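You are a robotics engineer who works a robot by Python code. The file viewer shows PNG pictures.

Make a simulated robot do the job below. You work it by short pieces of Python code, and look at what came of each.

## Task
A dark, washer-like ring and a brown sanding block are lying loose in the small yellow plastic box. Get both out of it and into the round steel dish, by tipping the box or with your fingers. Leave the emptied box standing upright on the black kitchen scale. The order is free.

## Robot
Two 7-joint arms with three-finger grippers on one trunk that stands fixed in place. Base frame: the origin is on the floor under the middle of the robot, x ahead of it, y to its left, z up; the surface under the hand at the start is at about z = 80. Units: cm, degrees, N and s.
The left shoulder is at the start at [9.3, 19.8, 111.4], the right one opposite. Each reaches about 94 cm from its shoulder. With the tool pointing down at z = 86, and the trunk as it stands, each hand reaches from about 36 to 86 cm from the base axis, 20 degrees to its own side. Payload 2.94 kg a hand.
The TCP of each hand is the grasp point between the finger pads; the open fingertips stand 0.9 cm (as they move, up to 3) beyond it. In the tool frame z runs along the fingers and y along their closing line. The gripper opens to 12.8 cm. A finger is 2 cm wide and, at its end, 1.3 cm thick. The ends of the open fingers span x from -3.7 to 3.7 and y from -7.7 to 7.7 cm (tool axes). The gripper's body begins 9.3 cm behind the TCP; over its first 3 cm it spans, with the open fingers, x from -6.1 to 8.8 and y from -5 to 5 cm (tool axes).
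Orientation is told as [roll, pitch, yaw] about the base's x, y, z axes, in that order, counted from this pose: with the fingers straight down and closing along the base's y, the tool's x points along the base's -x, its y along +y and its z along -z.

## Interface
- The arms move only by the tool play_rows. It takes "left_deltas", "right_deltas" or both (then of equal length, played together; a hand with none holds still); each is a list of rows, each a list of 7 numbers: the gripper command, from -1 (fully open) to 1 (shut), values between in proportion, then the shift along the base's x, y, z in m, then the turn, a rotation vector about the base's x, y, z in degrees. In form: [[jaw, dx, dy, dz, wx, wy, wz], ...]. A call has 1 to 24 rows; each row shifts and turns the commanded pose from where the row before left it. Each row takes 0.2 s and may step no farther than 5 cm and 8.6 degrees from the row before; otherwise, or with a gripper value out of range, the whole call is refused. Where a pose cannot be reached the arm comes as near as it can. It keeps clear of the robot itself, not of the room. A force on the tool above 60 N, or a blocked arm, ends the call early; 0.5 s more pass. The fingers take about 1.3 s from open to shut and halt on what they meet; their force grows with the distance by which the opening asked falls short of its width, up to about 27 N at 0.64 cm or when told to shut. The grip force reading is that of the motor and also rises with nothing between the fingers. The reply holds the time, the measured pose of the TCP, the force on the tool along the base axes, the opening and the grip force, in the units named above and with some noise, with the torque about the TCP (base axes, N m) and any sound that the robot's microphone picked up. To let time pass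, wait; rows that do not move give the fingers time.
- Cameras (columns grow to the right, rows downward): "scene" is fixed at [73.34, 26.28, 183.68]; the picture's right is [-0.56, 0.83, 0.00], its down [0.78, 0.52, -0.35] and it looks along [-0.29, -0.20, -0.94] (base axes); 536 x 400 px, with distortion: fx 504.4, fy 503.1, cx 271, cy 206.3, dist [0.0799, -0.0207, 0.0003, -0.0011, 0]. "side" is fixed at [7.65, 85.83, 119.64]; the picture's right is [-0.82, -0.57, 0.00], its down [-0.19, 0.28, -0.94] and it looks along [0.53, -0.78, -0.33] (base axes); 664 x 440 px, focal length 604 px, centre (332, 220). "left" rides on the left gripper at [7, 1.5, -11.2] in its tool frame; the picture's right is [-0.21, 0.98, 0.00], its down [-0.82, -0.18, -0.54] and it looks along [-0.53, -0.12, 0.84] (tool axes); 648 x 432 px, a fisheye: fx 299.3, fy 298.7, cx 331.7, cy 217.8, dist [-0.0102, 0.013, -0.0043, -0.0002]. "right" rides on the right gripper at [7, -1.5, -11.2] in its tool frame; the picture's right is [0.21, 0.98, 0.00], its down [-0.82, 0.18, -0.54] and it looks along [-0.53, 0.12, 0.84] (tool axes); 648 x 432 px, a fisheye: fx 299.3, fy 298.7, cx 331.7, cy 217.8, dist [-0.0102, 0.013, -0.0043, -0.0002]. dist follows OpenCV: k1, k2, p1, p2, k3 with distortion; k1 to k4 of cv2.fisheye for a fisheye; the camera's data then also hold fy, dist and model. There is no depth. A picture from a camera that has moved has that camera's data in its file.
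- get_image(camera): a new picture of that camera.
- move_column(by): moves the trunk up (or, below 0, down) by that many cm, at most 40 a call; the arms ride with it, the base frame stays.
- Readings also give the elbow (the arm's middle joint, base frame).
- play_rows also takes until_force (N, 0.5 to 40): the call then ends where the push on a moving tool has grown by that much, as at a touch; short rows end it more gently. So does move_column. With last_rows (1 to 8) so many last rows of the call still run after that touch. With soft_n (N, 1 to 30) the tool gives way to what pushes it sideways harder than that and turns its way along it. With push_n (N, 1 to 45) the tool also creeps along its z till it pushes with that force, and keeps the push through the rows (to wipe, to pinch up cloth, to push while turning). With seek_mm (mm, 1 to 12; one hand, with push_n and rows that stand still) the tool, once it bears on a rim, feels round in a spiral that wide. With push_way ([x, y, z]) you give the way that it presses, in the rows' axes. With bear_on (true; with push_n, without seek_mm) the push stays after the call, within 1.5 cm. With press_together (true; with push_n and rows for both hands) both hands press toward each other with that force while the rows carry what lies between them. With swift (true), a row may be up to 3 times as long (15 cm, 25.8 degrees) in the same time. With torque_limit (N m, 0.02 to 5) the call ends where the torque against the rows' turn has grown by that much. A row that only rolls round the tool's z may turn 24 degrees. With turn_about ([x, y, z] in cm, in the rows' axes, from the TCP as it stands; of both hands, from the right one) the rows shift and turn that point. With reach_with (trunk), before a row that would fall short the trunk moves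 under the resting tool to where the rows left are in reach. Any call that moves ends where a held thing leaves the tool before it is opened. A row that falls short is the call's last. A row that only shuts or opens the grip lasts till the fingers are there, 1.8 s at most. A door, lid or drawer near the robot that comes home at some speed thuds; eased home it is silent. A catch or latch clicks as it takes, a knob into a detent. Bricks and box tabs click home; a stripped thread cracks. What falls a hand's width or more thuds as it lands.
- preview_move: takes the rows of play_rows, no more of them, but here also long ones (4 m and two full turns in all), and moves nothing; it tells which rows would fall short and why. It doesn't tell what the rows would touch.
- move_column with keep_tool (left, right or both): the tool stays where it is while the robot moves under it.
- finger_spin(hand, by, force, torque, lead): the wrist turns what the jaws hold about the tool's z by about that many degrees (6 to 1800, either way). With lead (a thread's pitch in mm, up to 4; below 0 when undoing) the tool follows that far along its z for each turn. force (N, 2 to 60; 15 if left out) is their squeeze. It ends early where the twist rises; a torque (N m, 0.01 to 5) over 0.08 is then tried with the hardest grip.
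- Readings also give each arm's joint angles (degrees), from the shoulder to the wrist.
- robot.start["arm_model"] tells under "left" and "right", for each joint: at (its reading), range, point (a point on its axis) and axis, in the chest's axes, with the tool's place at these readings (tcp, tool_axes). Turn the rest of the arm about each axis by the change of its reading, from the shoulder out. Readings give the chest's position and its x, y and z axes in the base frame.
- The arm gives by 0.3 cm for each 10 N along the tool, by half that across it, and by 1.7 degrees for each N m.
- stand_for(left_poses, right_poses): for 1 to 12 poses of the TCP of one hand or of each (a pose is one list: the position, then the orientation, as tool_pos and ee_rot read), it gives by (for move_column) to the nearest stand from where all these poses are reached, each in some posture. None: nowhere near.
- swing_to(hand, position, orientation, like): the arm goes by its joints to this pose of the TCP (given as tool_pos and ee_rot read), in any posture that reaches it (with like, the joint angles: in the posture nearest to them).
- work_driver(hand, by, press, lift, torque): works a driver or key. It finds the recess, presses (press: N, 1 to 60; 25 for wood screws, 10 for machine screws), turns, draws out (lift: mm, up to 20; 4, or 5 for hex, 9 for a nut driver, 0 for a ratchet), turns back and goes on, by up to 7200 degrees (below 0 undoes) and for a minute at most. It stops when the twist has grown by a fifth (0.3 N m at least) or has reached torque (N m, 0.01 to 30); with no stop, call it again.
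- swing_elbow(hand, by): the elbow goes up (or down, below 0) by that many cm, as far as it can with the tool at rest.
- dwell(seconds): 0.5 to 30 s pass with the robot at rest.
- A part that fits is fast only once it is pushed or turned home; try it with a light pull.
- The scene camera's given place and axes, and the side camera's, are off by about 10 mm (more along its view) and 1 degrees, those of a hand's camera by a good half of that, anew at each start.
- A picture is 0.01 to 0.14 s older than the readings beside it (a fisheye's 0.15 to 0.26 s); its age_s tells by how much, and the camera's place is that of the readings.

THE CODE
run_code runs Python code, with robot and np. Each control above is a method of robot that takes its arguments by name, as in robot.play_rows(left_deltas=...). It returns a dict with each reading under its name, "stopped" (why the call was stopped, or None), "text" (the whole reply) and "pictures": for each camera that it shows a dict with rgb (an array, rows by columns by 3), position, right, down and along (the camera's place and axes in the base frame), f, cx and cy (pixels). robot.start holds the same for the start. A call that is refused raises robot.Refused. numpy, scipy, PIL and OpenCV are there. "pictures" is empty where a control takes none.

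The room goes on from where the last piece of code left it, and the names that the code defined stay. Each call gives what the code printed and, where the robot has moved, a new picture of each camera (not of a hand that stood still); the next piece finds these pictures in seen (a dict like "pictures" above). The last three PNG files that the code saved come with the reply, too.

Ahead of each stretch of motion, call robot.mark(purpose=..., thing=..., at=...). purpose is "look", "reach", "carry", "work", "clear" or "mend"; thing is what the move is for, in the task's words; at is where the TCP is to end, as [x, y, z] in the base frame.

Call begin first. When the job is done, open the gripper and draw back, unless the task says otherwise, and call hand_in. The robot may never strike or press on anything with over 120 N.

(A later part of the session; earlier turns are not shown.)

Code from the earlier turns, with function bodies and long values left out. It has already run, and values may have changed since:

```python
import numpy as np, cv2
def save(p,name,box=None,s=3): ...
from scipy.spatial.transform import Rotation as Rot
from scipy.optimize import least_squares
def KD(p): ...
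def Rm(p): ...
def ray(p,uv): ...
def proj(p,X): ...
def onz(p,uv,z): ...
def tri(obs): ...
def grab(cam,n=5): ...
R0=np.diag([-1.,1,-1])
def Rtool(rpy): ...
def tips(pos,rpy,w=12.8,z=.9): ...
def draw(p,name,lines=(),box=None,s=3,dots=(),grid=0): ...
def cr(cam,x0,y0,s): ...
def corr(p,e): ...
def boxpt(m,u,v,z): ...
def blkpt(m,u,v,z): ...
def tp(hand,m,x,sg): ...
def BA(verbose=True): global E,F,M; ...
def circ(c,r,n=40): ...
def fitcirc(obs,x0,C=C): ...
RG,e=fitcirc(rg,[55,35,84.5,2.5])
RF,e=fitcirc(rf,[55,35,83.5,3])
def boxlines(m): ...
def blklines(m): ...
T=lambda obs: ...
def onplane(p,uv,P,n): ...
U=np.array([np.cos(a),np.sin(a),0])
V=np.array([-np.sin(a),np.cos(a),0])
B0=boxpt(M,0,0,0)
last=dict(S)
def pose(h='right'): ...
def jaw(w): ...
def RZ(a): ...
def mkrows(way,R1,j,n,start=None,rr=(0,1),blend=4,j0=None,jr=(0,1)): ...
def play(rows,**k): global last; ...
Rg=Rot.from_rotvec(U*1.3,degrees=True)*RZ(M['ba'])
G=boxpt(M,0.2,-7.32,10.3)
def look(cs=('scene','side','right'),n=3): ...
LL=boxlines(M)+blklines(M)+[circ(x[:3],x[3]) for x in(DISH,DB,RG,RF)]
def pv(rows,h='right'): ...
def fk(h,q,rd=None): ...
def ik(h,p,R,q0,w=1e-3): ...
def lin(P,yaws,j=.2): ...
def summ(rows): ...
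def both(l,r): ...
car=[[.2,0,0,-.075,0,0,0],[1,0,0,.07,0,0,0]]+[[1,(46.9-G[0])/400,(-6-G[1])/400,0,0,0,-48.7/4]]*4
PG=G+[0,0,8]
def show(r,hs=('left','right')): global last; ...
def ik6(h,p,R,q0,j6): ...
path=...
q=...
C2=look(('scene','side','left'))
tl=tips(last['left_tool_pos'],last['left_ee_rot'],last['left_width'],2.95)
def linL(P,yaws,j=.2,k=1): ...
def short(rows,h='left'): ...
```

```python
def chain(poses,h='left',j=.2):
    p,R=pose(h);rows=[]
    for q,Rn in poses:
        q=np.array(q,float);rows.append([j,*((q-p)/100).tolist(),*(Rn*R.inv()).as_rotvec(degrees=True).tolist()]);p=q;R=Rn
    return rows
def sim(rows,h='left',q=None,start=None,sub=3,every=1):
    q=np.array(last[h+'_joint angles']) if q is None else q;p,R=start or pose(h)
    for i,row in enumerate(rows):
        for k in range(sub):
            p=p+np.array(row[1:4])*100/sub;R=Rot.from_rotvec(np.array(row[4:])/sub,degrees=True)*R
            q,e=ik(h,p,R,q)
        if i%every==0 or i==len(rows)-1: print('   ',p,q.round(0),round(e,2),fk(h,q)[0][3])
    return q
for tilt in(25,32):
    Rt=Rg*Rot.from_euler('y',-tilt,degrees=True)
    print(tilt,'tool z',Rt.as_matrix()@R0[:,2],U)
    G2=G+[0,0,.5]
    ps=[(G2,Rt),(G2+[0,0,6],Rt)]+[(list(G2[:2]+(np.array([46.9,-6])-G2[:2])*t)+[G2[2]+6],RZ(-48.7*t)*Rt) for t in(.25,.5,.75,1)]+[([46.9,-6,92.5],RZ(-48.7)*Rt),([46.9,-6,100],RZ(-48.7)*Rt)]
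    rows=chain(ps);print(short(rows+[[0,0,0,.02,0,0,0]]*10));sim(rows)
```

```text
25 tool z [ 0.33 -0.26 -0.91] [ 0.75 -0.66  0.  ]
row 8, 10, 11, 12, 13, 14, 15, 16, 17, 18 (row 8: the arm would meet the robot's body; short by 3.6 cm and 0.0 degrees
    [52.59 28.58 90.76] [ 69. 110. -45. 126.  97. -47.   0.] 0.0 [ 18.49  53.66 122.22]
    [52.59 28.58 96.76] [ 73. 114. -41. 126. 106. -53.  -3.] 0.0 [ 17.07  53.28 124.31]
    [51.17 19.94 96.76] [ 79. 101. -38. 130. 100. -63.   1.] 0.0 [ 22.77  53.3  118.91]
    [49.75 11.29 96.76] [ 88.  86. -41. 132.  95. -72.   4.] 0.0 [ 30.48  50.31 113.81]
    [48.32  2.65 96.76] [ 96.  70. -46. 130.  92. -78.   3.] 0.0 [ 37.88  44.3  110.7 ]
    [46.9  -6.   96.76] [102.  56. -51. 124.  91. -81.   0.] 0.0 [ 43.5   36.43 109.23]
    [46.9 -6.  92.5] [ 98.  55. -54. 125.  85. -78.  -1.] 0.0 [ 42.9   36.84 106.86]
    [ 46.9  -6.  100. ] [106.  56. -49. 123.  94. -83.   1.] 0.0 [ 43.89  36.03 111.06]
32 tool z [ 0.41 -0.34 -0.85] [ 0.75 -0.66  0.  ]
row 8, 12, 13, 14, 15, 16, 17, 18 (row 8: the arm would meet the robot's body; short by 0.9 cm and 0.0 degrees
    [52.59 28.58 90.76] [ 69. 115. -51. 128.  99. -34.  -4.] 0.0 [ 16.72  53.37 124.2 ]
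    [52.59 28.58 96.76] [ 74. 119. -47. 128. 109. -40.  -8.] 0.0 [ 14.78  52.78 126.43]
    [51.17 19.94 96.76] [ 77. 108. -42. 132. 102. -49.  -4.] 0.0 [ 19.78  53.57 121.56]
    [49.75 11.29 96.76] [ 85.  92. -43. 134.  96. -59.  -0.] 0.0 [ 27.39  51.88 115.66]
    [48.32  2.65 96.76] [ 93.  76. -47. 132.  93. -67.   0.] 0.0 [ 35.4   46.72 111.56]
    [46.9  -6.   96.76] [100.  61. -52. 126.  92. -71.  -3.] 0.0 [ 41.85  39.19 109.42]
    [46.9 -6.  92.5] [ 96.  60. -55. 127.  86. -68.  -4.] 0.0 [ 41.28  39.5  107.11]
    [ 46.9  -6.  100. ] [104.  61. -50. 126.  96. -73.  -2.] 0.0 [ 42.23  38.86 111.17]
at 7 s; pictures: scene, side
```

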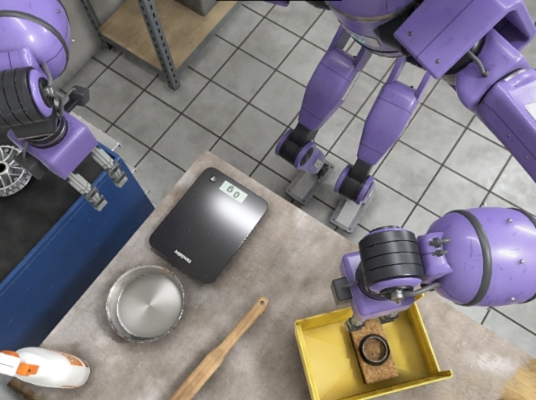

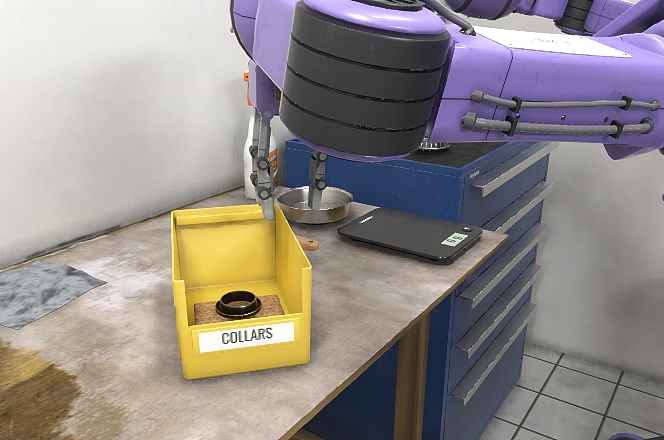

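```python
for p in([49.9,12.3,97],[55.8,16,97],[49.4,9,95],[48.8,5.6,93],[57.5,9,93]):
    print(p,ik6('left',np.array(p),RZ(-60),[95,60,-40,114,93,-110,7],-114).round(0))
qL=np.array(last['left_joint angles'])
def ikE(h,p,R,q0,ez):
    def res(q):
        P,Rt=fk(h,q);return np.r_[P[-1]-p,Rot.from_matrix(Rt@(R.as_matrix()@R0).T).as_rotvec(degrees=True)*.5,P[3][2]-ez,1e-4*(q-q0)]
    return least_squares(res,np.array(q0,float)).x
tilt=28;Rt=Rg*Rot.from_euler('y',-tilt,degrees=True);G2=boxpt(M,-.6,-7.32,10.7)
for ez in(110,106,103,100):
    q1=ikE('left',G2,Rt,np.array([55,85,-10,125,90,-75,0.]),ez);print(ez,q1.round(0))
    print('  swing',[(lambda X:np.r_[(X-B0)@U,(X-B0)@V,X[2]].round(1).tolist())(fk('left',qL+(q1-qL)*t)[0][-1]) for t in(0,.25,.5,.75,1)])
    ps=[(G2,Rt),(G2+[0,0,6],Rt)]+[(list(G2[:2]+(np.array([46.9,-5.4])-G2[:2])*t)+[G2[2]+6],RZ(-48.7*t)*Rt) for t in(.5,1)]+[([46.9,-5.4,92.5],RZ(-48.7)*Rt),([46.9,1,101],RZ(-48.7)*Rt)]
    sim(chain(ps)[1:],q=q1,start=(G2,Rt),sub=5)
```

```text
[49.9, 12.3, 97] [  92.   62.  -35.  121.   92. -114.   17.]
[55.8, 16, 97] [  92.   63.  -34.  110.   87. -114.    4.]
[49.4, 9, 95] [  92.   57.  -38.  121.   88. -114.   21.]
[48.8, 5.6, 93] [  92.   51.  -41.  121.   85. -114.   24.]
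[57.5, 9, 93] [  93.   52.  -38.  106.   79. -114.    7.]
110 [ 21.  90.  14. 125.  88. -65.  -1.]
  swing [[0.3, -7.3, 98.3], [1.0, -7.8, 94.9], [1.0, -8.0, 92.5], [0.4, -7.8, 91.1], [-0.6, -7.3, 90.7]]
    [51.99 29.11 96.66] [ 22.  92.  22. 124.  95. -71.  -0.] 0.0 [ 16.33  55.62 111.93]
    [49.45 11.86 96.66] [ 70.  77. -19. 132.  91. -81.   2.] 0.0 [ 29.83  50.14 106.47]
    [46.9  -5.4  96.66] [ 91.  50. -38. 125.  86. -89.  -2.] 0.0 [ 42.41  35.71 102.61]
    [46.9 -5.4 92.5] [ 87.  50. -40. 126.  81. -86.  -4.] 0.0 [ 41.18  36.36 100.26]
    [ 46.9   1.  101. ] [ 90.  60. -29. 127.  97. -91.  -6.] 0.0 [ 39.92  40.87 105.48]
106 [ 25.  83.  15. 125.  85. -72.  -1.]
  swing [[0.3, -7.3, 98.3], [1.4, -8.2, 95.0], [1.7, -8.6, 92.6], [1.0, -8.3, 91.2], [-0.6, -7.3, 90.7]]
    [51.99 29.11 96.66] [ 28.  87.  21. 125.  92. -77.   0.] 0.0 [ 17.03  55.37 108.75]
    [49.45 11.86 96.66] [ 68.  74. -16. 132.  90. -84.   2.] 0.0 [ 30.15  49.59 104.8 ]
    [46.9  -5.4  96.66] [ 90.  49. -36. 125.  85. -91.  -2.] 0.0 [ 42.34  35.14 101.55]
    [46.9 -5.4 92.5] [ 85.  49. -38. 126.  81. -88.  -5.] 0.0 [41.01 35.85 99.19]
    [ 46.9   1.  101. ] [ 89.  58. -27. 127.  96. -93.  -6.] 0.0 [ 40.09  40.24 104.37]
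103 [ 28.  78.  15. 126.  83. -78.  -2.]
  swing [[0.3, -7.3, 98.3], [1.8, -8.5, 95.2], [2.2, -9.1, 92.8], [1.5, -8.7, 91.3], [-0.6, -7.3, 90.7]]
    [51.99 29.11 96.66] [ 31.  82.  20. 125.  90. -82.   0.] 0.0 [ 17.75  54.89 106.05]
    [49.45 11.86 96.66] [ 67.  72. -13. 132.  89. -87.   2.] 0.0 [ 30.45  48.96 103.21]
    [46.9  -5.4  96.66] [ 89.  47. -34. 125.  85. -93.  -2.] 0.0 [ 42.26  34.56 100.55]
    [46.9 -5.4 92.5] [ 84.  47. -37. 126.  80. -90.  -5.] 0.0 [40.83 35.31 98.18]
    [ 46.9   1.  101. ] [ 88.  56. -25. 127.  95. -96.  -6.] 0.0 [ 40.24  39.58 103.31]
100 [ 30.  73.  16. 126.  80. -83.  -3.]
  swing [[0.3, -7.3, 98.3], [2.1, -8.8, 95.3], [2.7, -9.5, 93.0], [1.9, -9.1, 91.5], [-0.6, -7.3, 90.7]]
    [51.99 29.11 96.66] [ 35.  78.  20. 125.  87. -88.   0.] 0.0 [ 18.65  54.1  103.19]
    [49.45 11.86 96.66] [ 66.  68. -10. 132.  88. -91.   2.] 0.0 [ 30.84  48.05 101.31]
    [46.9  -5.4  96.66] [ 87.  45. -32. 125.  83. -96.  -3.] 0.0 [42.14 33.79 99.35]
    [46.9 -5.4 92.5] [ 83.  45. -34. 125.  79. -93.  -5.] 0.0 [40.59 34.61 96.97]
    [ 46.9   1.  101. ] [ 86.  54. -23. 127.  94. -98.  -6.] 0.0 [ 40.41  38.71 102.04]
at 7 s; pictures: none, as the robot has not moved
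```

```python
print('controller check');sim([[0,-.0102,-.1685,-.058,0,0,3.7]],'right',q=np.array([122.9,53.3,-56.8,84.9,-84.2,111.3,-114.8]),start=(np.array([63.02,-6.15,107.84]),RZ(-3.7)),sub=10)
tilt=30;Rt=Rg*Rot.from_euler('y',-tilt,degrees=True);G2=boxpt(M,-.6,-7.32,10.9)
ZT=Rt.as_matrix()@R0[:,2]
def inbox(X): X=np.atleast_2d(X);return np.c_[(X-B0)@U,(X-B0)@V,X[:,2]]
TP=np.array([[3.7,2.5,3],[-3.7,2.5,3],[1,-2.5,3],[8.8,1.5,-9.3],[6.1,0,-9.3]])
for back in(0,3):
    q1=ikE('left',G2-back*ZT,Rt,np.array([55,85,-10,125,90,-75,0.]),106);print(back,q1.round(0))
    for t in np.linspace(0,1,7):
        P,R=fk('left',qL+(q1-qL)*t);print('  ',inbox(TP@R.T+P[-1]).round(1).tolist())
    ps=[(G2-back*ZT,Rt),(G2,Rt),(G2+[0,0,5.8],Rt)]+[(list(G2[:2]+(np.array([46.9,-5.2])-G2[:2])*t)+[G2[2]+5.8],RZ(-48.7*t)*Rt) for t in(.4,.82)]+[([46.9,-5.2,93.8],RZ(-48.7)*Rt),([46.9,-5.2,92.6],RZ(-48.7)*Rt),([46.9,1,101],RZ(-48.7)*Rt)]
    sim(chain(ps)[1:],q=q1,start=ps[0],sub=5)
```

```text
controller check
    [ 62.   -23.   102.04] [ 109.   75.  -54.   95.  -84.  105. -133.] 0.0 [ 37.62 -44.49 116.75]
0 [ 22.  83.  17. 126.  85. -70.  -2.]
   [[-3.4, -4.7, 95.4], [4.0, -4.7, 95.4], [-0.7, -9.7, 95.3], [-8.5, -6.0, 107.6], [-5.8, -7.5, 107.6]]
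   [[-2.1, -5.4, 92.6], [5.3, -5.6, 93.3], [0.4, -10.5, 92.9], [-8.3, -6.2, 104.4], [-5.7, -7.8, 104.7]]
   [[-1.2, -6.0, 90.3], [6.0, -6.3, 91.7], [1.2, -11.1, 90.9], [-8.5, -6.4, 101.5], [-5.9, -8.0, 102.0]]
   [[-0.8, -6.3, 88.6], [6.3, -6.5, 90.6], [1.6, -11.3, 89.4], [-9.0, -6.5, 99.0], [-6.5, -8.1, 99.8]]
   [[-0.8, -6.2, 87.3], [6.1, -6.4, 90.0], [1.5, -11.2, 88.4], [-10.0, -6.5, 97.0], [-7.5, -8.1, 98.0]]
   [[-1.3, -5.6, 86.6], [5.4, -5.8, 89.8], [1.0, -10.7, 87.8], [-11.2, -6.3, 95.5], [-8.8, -7.8, 96.7]]
   [[-2.3, -4.7, 86.5], [4.1, -4.8, 90.2], [0.0, -9.7, 87.7], [-12.9, -5.9, 94.5], [-10.5, -7.4, 95.9]]
    [51.99 29.11 90.86] [ 22.  83.  17. 126.  85. -70.  -2.] 0.0 [ 15.21  55.36 106.  ]
    [51.99 29.11 96.66] [ 24.  86.  23. 125.  92. -75.  -1.] 0.0 [ 16.18  55.51 108.52]
    [49.95 15.39 96.66] [ 59.  82.  -9. 132.  92. -77.   1.] 0.0 [ 25.91  52.32 107.04]
    [47.82  0.98 96.66] [ 83.  60. -29. 130.  87. -87.  -0.] 0.0 [ 38.03  41.96 102.28]
    [46.9 -5.2 93.8] [ 86.  50. -37. 126.  83. -86.  -5.] 0.0 [40.86 36.69 99.96]
    [46.9 -5.2 92.6] [ 84.  50. -38. 126.  81. -85.  -6.] 0.0 [40.46 36.86 99.3 ]
    [ 46.9   1.  101. ] [ 88.  59. -27. 127.  97. -90.  -7.] 0.0 [ 39.45  41.12 104.46]
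3 [ 19.  82.  25. 127.  88. -74.  -3.]
   [[-3.4, -4.7, 95.4], [4.0, -4.7, 95.4], [-0.7, -9.7, 95.3], [-8.5, -6.0, 107.6], [-5.8, -7.5, 107.6]]
   [[-2.2, -5.6, 93.0], [5.2, -5.9, 93.7], [0.3, -10.7, 93.3], [-8.4, -6.3, 104.8], [-5.8, -7.9, 105.0]]
   [[-1.5, -6.3, 91.1], [5.8, -6.7, 92.5], [0.9, -11.4, 91.8], [-8.8, -6.6, 102.3], [-6.2, -8.2, 102.8]]
   [[-1.3, -6.6, 89.8], [5.9, -7.0, 91.8], [1.0, -11.7, 90.7], [-9.6, -6.7, 100.2], [-7.1, -8.3, 101.0]]
   [[-1.6, -6.5, 89.0], [5.3, -6.7, 91.6], [0.7, -11.6, 90.1], [-10.8, -6.7, 98.6], [-8.3, -8.2, 99.7]]
   [[-2.4, -5.9, 88.7], [4.3, -6.0, 92.0], [-0.1, -10.9, 90.0], [-12.4, -6.4, 97.6], [-10.0, -8.0, 98.8]]
   [[-3.8, -4.8, 89.1], [2.6, -4.9, 92.8], [-1.5, -9.8, 90.3], [-14.4, -6.0, 97.1], [-12.0, -7.5, 98.5]]
    [51.99 29.11 90.86] [ 23.  82.  17. 126.  85. -70.  -2.] 0.0 [ 15.24  55.31 105.67]
    [51.99 29.11 96.66] [ 25.  86.  23. 125.  92. -75.  -1.] 0.0 [ 16.25  55.47 108.24]
    [49.95 15.39 96.66] [ 59.  81.  -9. 132.  92. -78.   1.] 0.0 [ 25.95  52.26 106.82]
    [47.82  0.98 96.66] [ 82.  59. -29. 130.  87. -87.  -0.] 0.0 [ 38.03  41.9  102.16]
    [46.9 -5.2 93.8] [ 86.  50. -37. 126.  83. -86.  -5.] 0.0 [40.85 36.63 99.85]
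    [46.9 -5.2 92.6] [ 84.  50. -38. 126.  81. -86.  -6.] 0.0 [40.44 36.81 99.19]
    [ 46.9   1.  101. ] [ 87.  59. -27. 127.  97. -91.  -7.] 0.0 [ 39.47  41.05 104.34]
at 7 s; pictures: none, as the robot has not moved
```

```python
G2=boxpt(M,-.6,-7.25,10.9)
q1=ikE('left',G2,Rt,np.array([55,85,-10,125,90,-75,0.]),110.5);print(q1.round(0))
Wd=[]
for t in np.linspace(0,1,9):
    P,R=fk('left',qL+(q1-qL)*t);Wd.append(inbox(TP@R.T+P[-1]))
Wd=np.array(Wd);cin=Wd[:,:2,1].min()+7.2;cout=-7.55-Wd[:,2,1].max();print(cin,cout,Wd[:,3:,2].min(),Wd[:,:3,2].min())
if cin>1 and cout>1:
    robot.mark(purpose='reach',thing='small yellow plastic box',at=G2.round(1).tolist())
    r=show(robot.swing_to(hand='left',position=G2.round(2).tolist(),orientation=Rt.as_euler('xyz',degrees=True).round(2).tolist(),like=q1.round(1).tolist()),('left',))
    C2=look(('scene','side','left'))
    draw(C2['left'],'a.png',LL,None,2)
```

```text
[ 17.  90.  17. 125.  88. -62.  -2.]
1.5981180616986475 2.129082019779207 94.54622238501535 86.46856760884626
{'stopped': None, 'clock': 10.6, 'left_tool_pos': [51.96, 29.26, 90.86], 'left_ee_rot': [1.6, -30.0, -42.2], 'left_force': [1.0, -0.3, -0.4], 'left_moment': [-0.02, 0.02, -0.02], 'left_width': 5.0, 'left_grasp_force': 0.2, 'left_joint angles': [17.3, 89.7, 17.1, 125.5, 88.0, -62.1, -1.6], 'left_elbow': [15.26, 56.06, 110.14], 'stops so far': 2}
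at 11 s; pictures: scene, left, side, a.png
```

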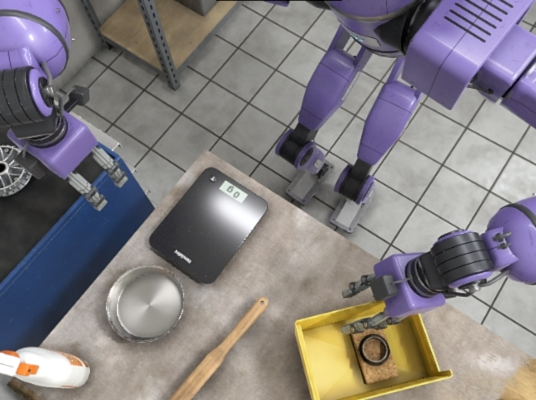

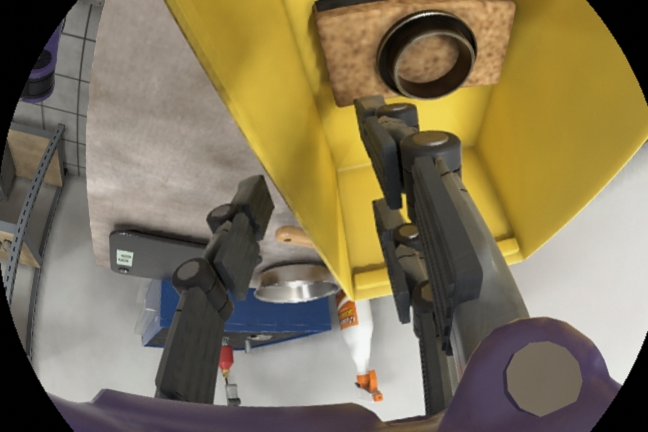

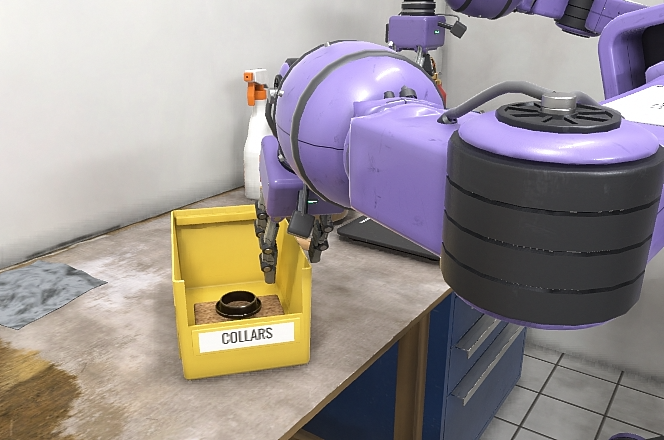

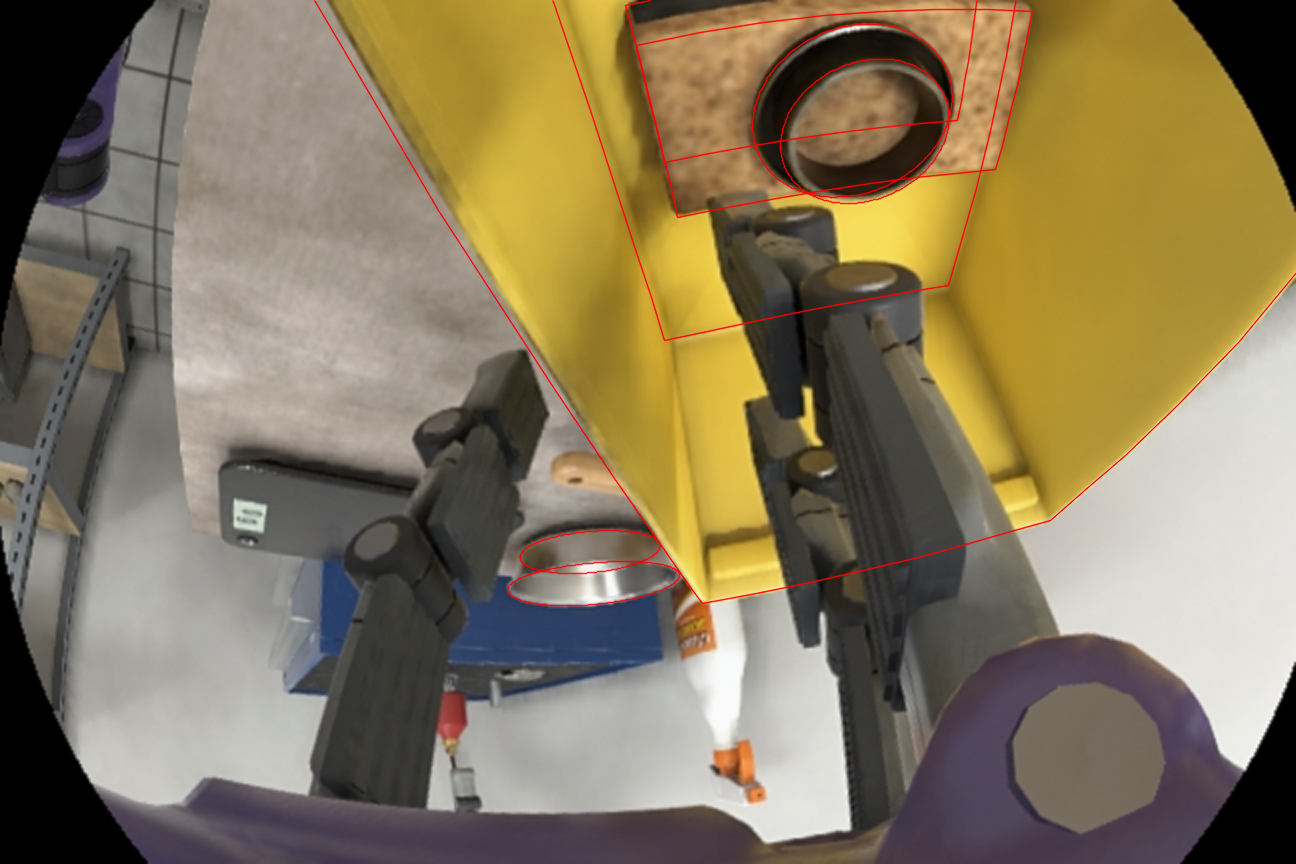

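```python
END=np.array([46.95,-5.2,G2[2]+1.8]);RE=RZ(-48.7)*Rt
ps=[(G2+[0,0,5.8],Rt)]+[(list(G2[:2]+(END[:2]-G2[:2])*t)+[G2[2]+5.8],RZ(-48.7*t)*Rt) for t in np.linspace(.1,.82,9)]+[(END+[0,0,1.2],RE),(END,RE),([46.9,1,101],RE)]
t=short(chain(ps));print(t)
if 'every' in t:
    r=show(robot.play_rows(left_deltas=[[1,0,0,0,0,0,0]]),('left',))
```

```text
every row is in reach
{'stopped': None, 'clock': 11.7, 'left_tool_pos': [51.97, 29.25, 90.86], 'left_ee_rot': [1.6, -30.0, -42.2], 'left_force': [-0.7, -1.3, 0.2], 'left_mean force': [0.1, 0.12, -0.02], 'left_moment': [-0.03, 0.05, 0.05], 'left_width': 0.34, 'left_grasp_force': 25.1, 'left_joint angles': [17.3, 89.7, 17.1, 125.5, 88.0, -62.2, -1.6], 'left_elbow': [15.26, 56.06, 110.14], "left joints allow a turn about the tool's z of": [170.0, -170.0], 'stops so far': 2}
at 12 s; pictures: scene, left, side
```

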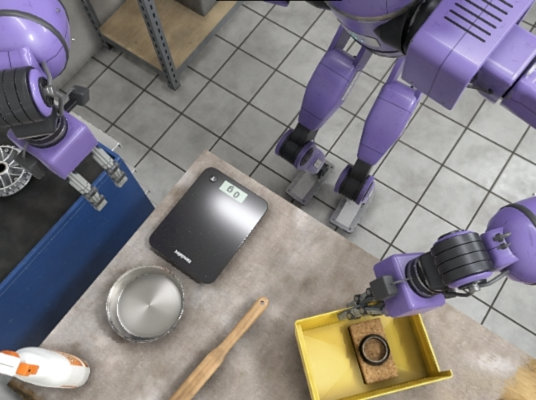

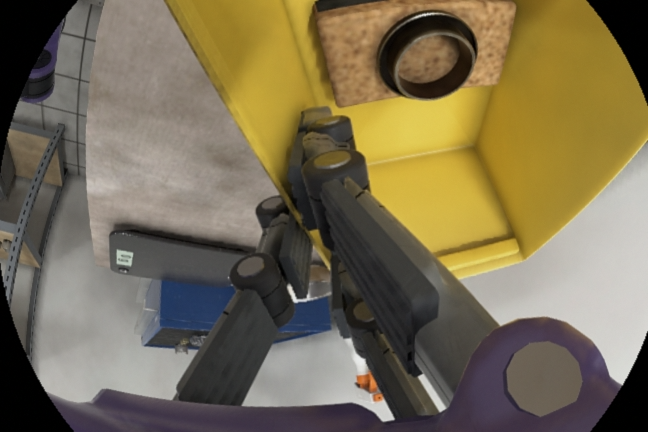

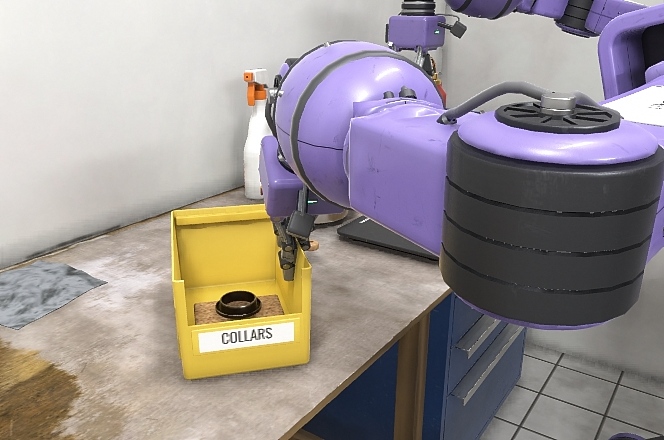

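```python
pG,RG_=pose('left')
robot.mark(purpose='carry',thing='small yellow plastic box',at=END.round(1).tolist())
rows=mkrows([pG+[0,0,4.5],pG+[-.5,-3,6]],RZ(-4)*RG_,1,8,start=pose('left'),rr=(.4,1),blend=2.5)
r=show(robot.play_rows(left_deltas=rows),('left',))
def held(lines,h='left',ref=None):
    p,R=pose(h);p0,Ra=ref or (pG,RG_);D=(R*Ra.inv()).as_matrix()
    return [(np.array(L)-p0)@D.T+p for L in lines]
BL=boxlines(M)+blklines(M)+[circ(x[:3],x[3]) for x in(RG,RF)]
C2=look(('scene','side','left'))
draw(C2['left'],'a.png',held(BL),None,2)
draw(C2['side'],'b.png',held(BL),(140,120,420,400),4)
```

```text
max step 1.41 1.28
{'stopped': None, 'clock': 13.6, 'left_tool_pos': [51.46, 26.09, 96.87], 'left_ee_rot': [1.3, -29.8, -46.0], 'left_force': [0.2, -0.4, -4.1], 'left_moment': [-0.18, 0.27, 0.01], 'left_width': 0.34, 'left_grasp_force': 24.8, 'left_joint angles': [22.6, 95.4, 20.0, 126.6, 97.1, -65.5, -1.2], 'left_elbow': [17.0, 55.51, 114.1], "left joints allow a turn about the tool's z of": [170.0, -170.0], 'stops so far': 2}
at 14 s; pictures: scene, left, side, a.png, b.png
```

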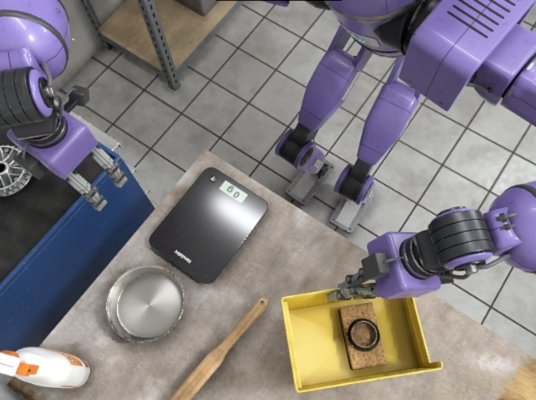

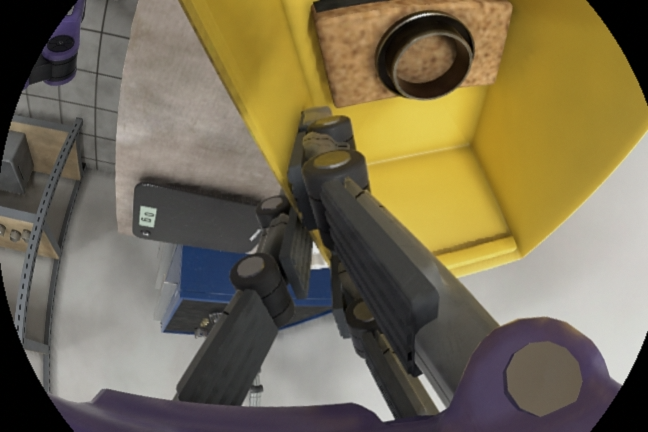

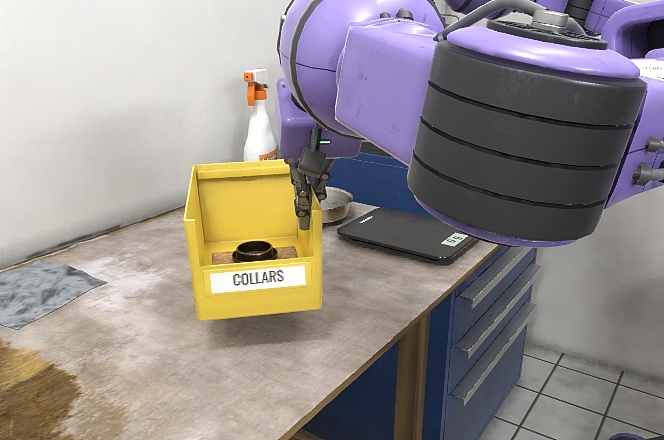

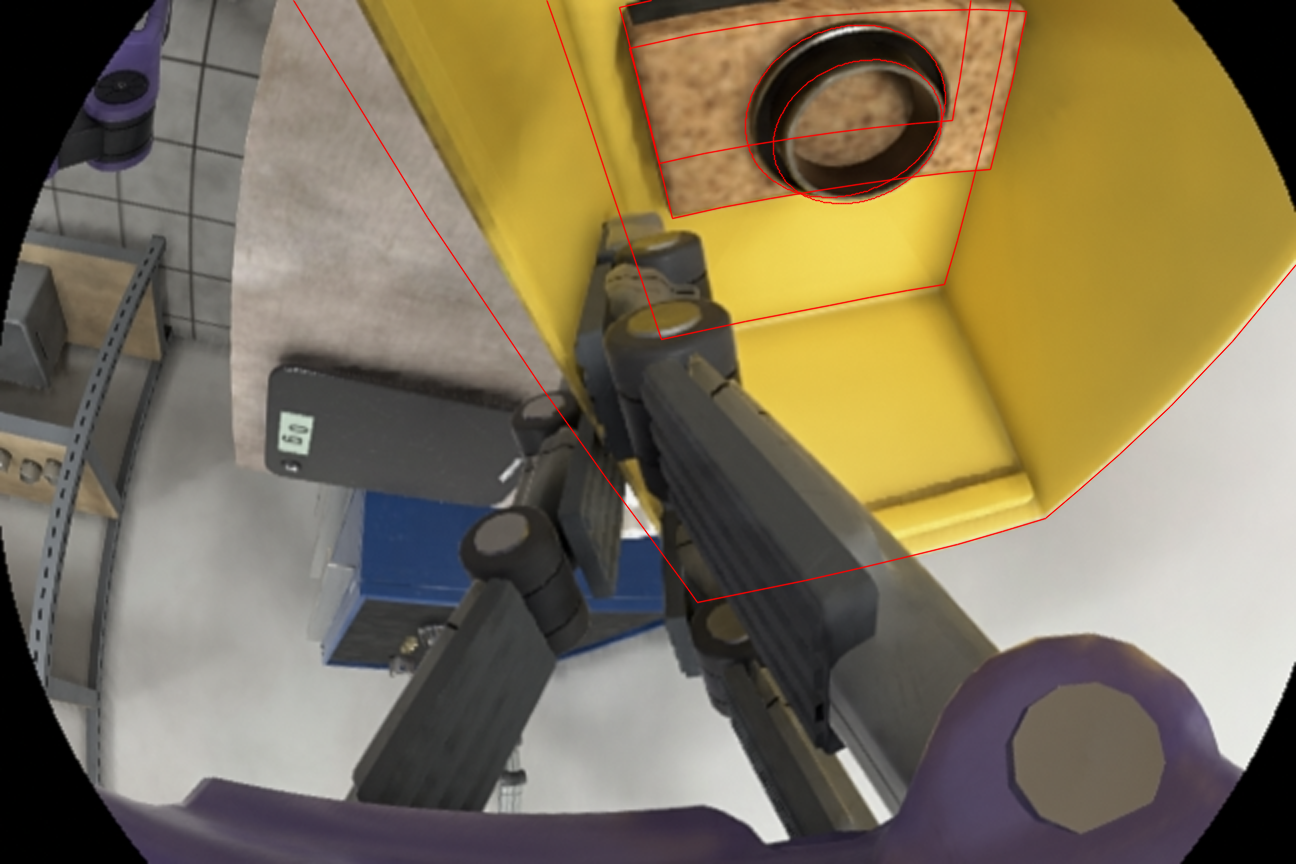

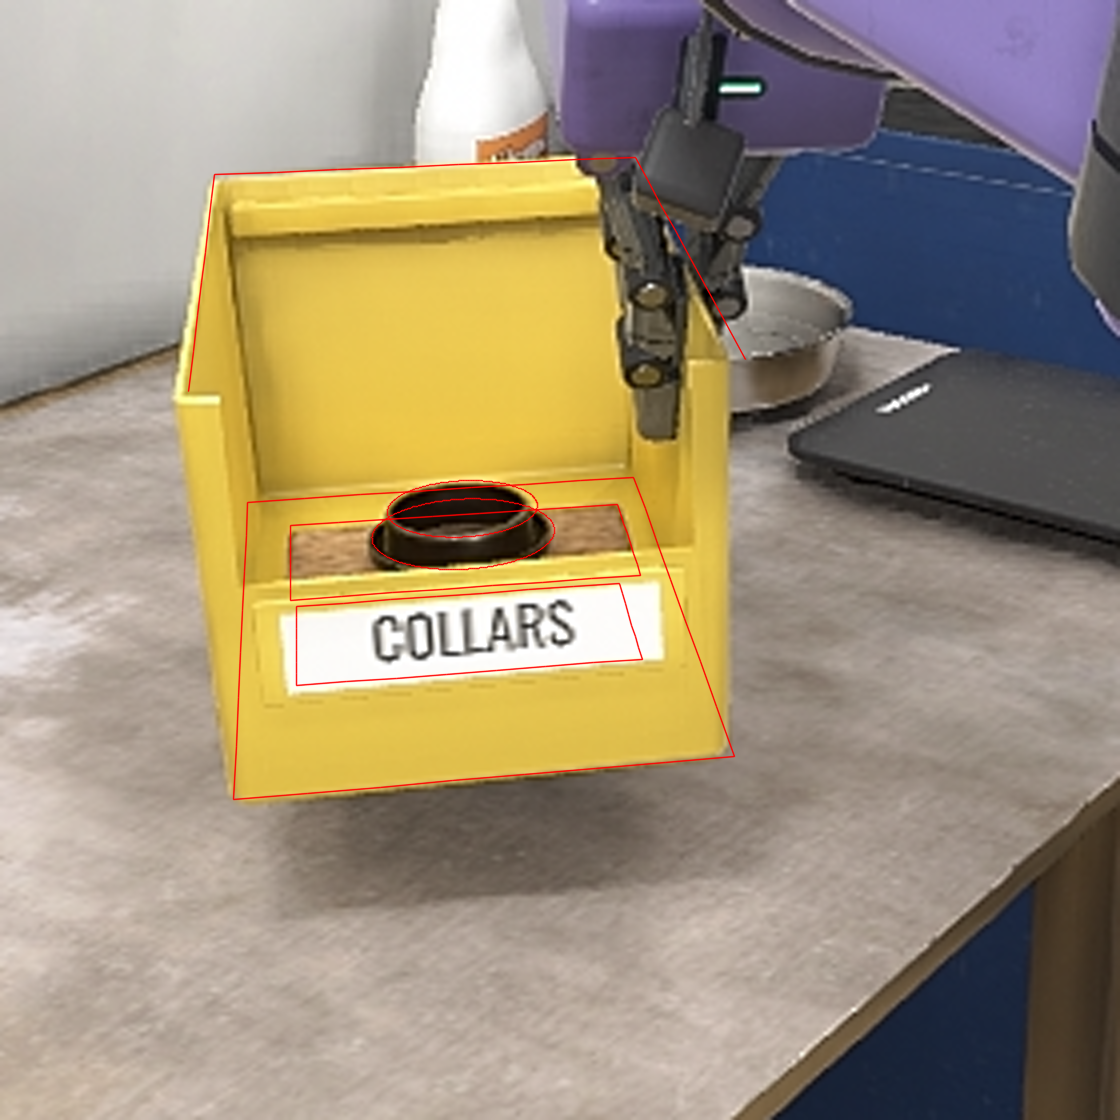

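```python
RE=Rot.from_euler('y',-.8,degrees=True)*RZ(-48.5)*RG_
rows=mkrows([[47.4,0.5,96.4],[46.95,-5.0,93.9]],RE,1,18,start=pose('left'),rr=(0,.85),blend=3)
t=short(rows);print(t);q=sim(rows,sub=1,every=3)
if 'every' in t and q[0]<90:
    r=show(robot.play_rows(left_deltas=rows),('left',))
    SC=[[[42,-14.4,81.75],[64,-14.4,81.75],[64,2.45,81.75],[42,2.45,81.75],[42,-14.4,81.75]]]
    C2=look(('scene','side','left','right'))
    draw(C2['right'],'a.png',held(BL)+SC,(300,0,648,300),4)
    draw(C2['scene'],'b.png',held(BL)+SC,(80,120,330,360),5)
```

```text
max step 2.77 4.55
every row is in reach
    [51.42 25.85 96.87] [ 23.  96.  19. 127.  97. -65.  -1.] 0.0 [ 16.96  55.41 114.22]
    [50.88 22.41 96.8 ] [ 34. 101.   6. 129. 100. -59.  -3.] 0.0 [ 18.7   54.68 117.35]
    [49.82 15.73 96.68] [ 61.  87. -14. 132.  95. -71.  -3.] 0.0 [ 24.91  53.1  110.38]
    [48.53  7.61 96.53] [ 76.  73. -25. 132.  92. -79.  -4.] 0.0 [ 32.5   48.24 105.8 ]
    [47.42  0.25 96.03] [ 85.  61. -34. 129.  90. -83.  -8.] 0.0 [ 38.31  42.14 103.42]
    [47.02 -4.13 94.3 ] [ 87.  54. -39. 127.  85. -83.  -5.] 0.0 [ 40.57  38.39 101.85]
    [46.95 -5.   93.9 ] [ 87.  53. -40. 127.  83. -83.  -4.] 0.0 [ 40.94  37.62 101.53]
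{'stopped': None, 'clock': 17.9, 'left_tool_pos': [47.25, -4.89, 93.77], 'left_ee_rot': [2.8, -30.1, -91.3], 'left_force': [0.3, 0.5, -3.7], 'left_moment': [0.03, 0.33, 0.03], 'left_width': 0.25, 'left_grasp_force': 24.8, 'left_joint angles': [88.2, 53.8, -41.0, 126.7, 83.6, -81.9, -4.7], 'left_elbow': [40.8, 38.09, 102.03], "left joints allow a turn about the tool's z of": [160.0, -180.0], 'stops so far': 2}
at 18 s; pictures: scene, left, side, a.png, b.png
```

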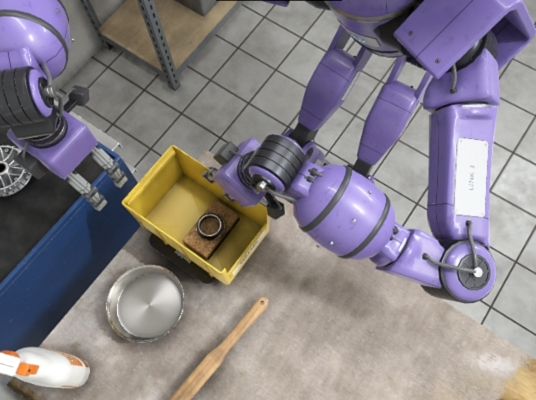

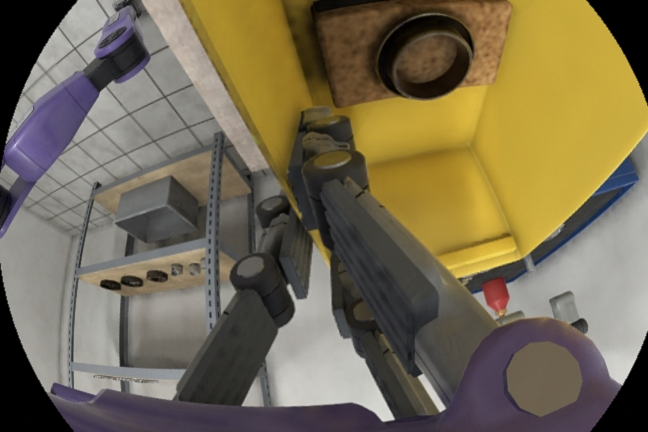

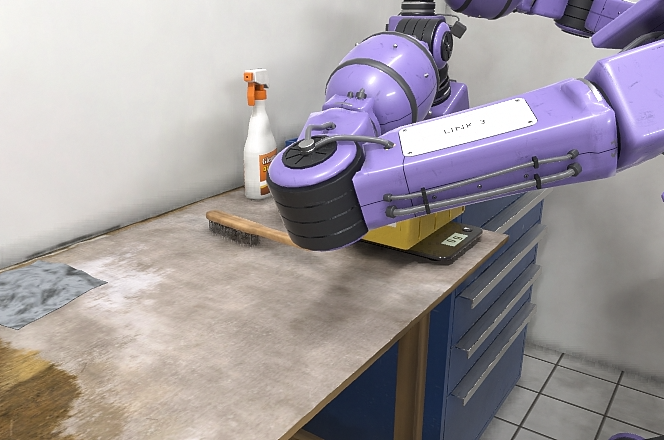

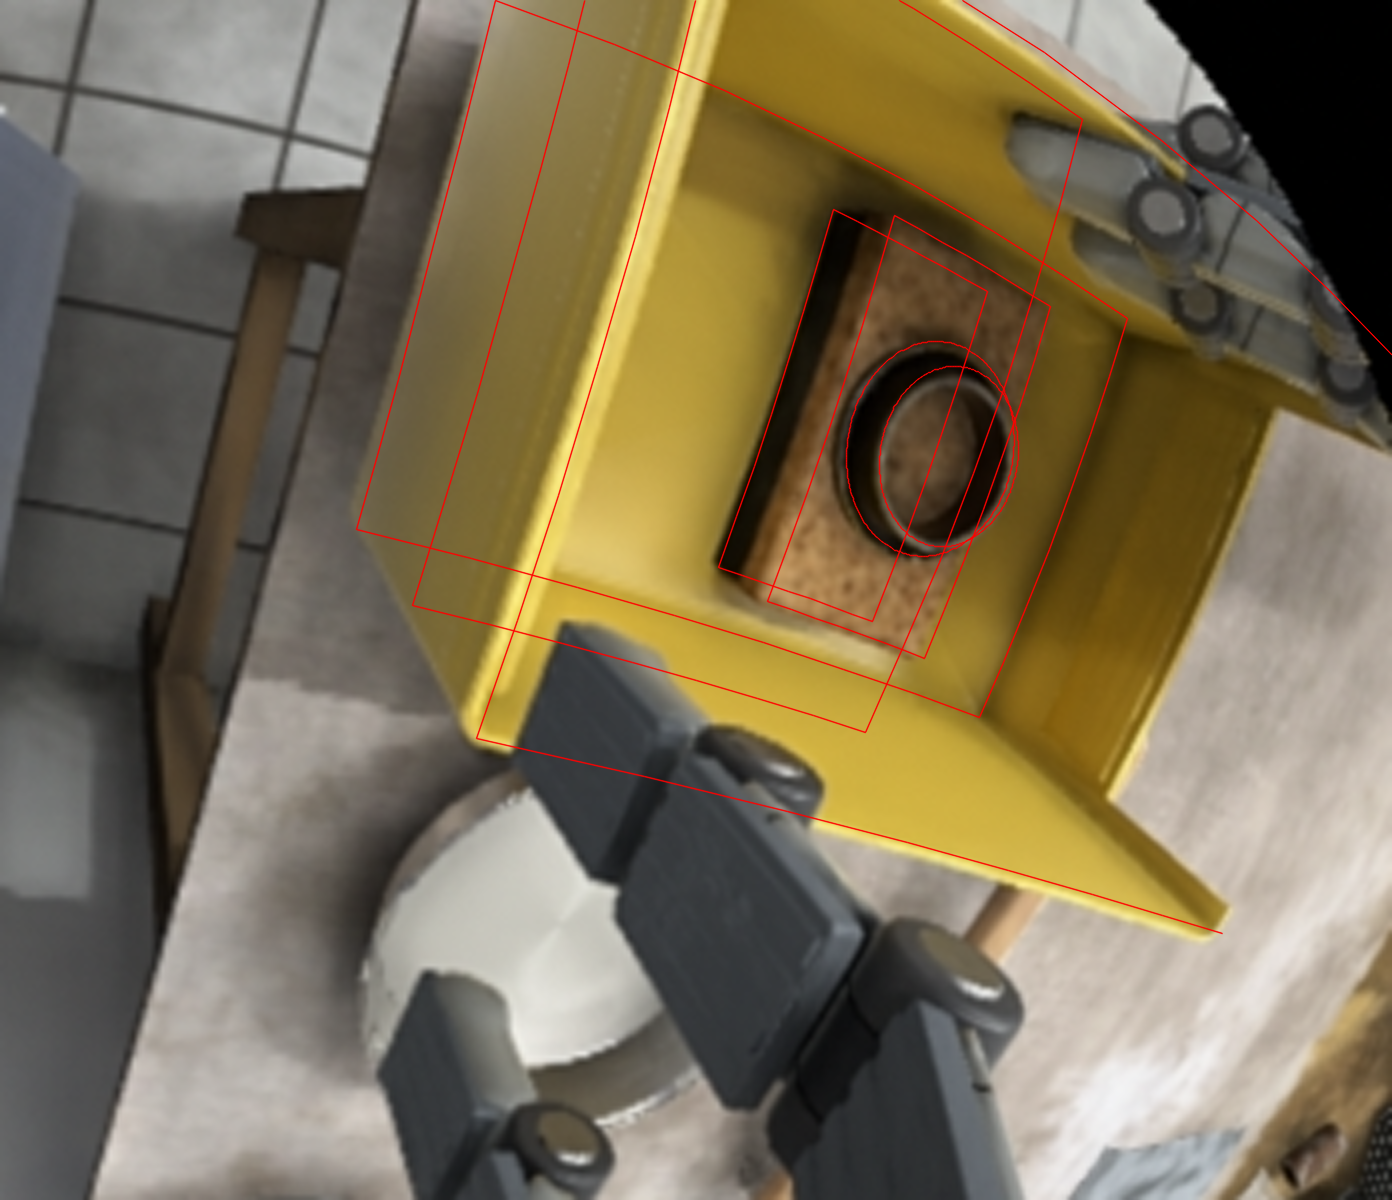

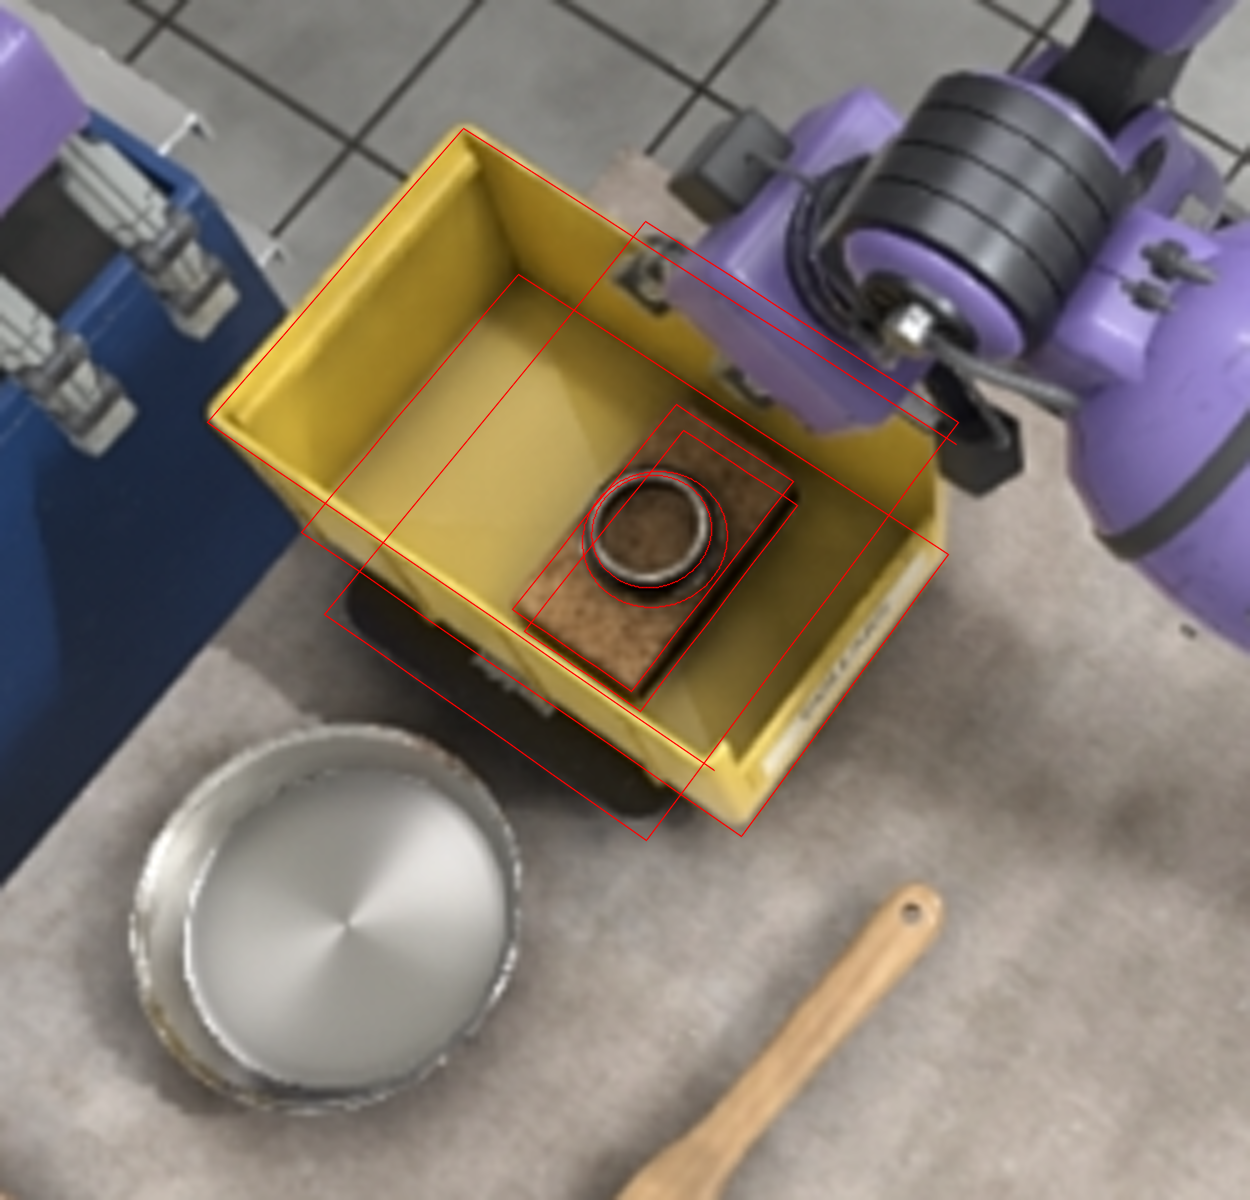

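```python
rows=[[1,-.0025,-.002,-.003,0,0,0]]*2+[[1,0,0,-.002,0,0,0]]*5
r=show(robot.play_rows(left_deltas=rows,until_force=3.0),('left',))
C2=look(('side',))
draw(C2['side'],'a.png',(),(330,180,520,290),7)
```

```text
{'stopped': "stopped in row 7 (left hand): the force on the tool changed by as much as was asked; the commanded pose now lies on the row's line, as far along as the tool got", 'clock': 19.9, 'left_tool_pos': [46.72, -5.34, 92.72], 'left_ee_rot': [2.9, -29.9, -91.4], 'left_force': [0.3, 0.8, -2.9], 'left_moment': [0.11, 0.24, -0.02], 'left_width': 0.25, 'left_grasp_force': 24.5, 'left_joint angles': [87.4, 53.0, -42.3, 127.5, 81.5, -81.4, -3.8], 'left_elbow': [40.99, 37.55, 101.22], "left joints allow a turn about the tool's z of": [150.0, -180.0], 'stops so far': 2, 'stopped in row 7 (left hand)': "the force on the tool changed by as much as was asked; the commanded pose now lies on the row's line, as far along as the tool got"}
at 20 s; pictures: scene, left, side, a.png
```

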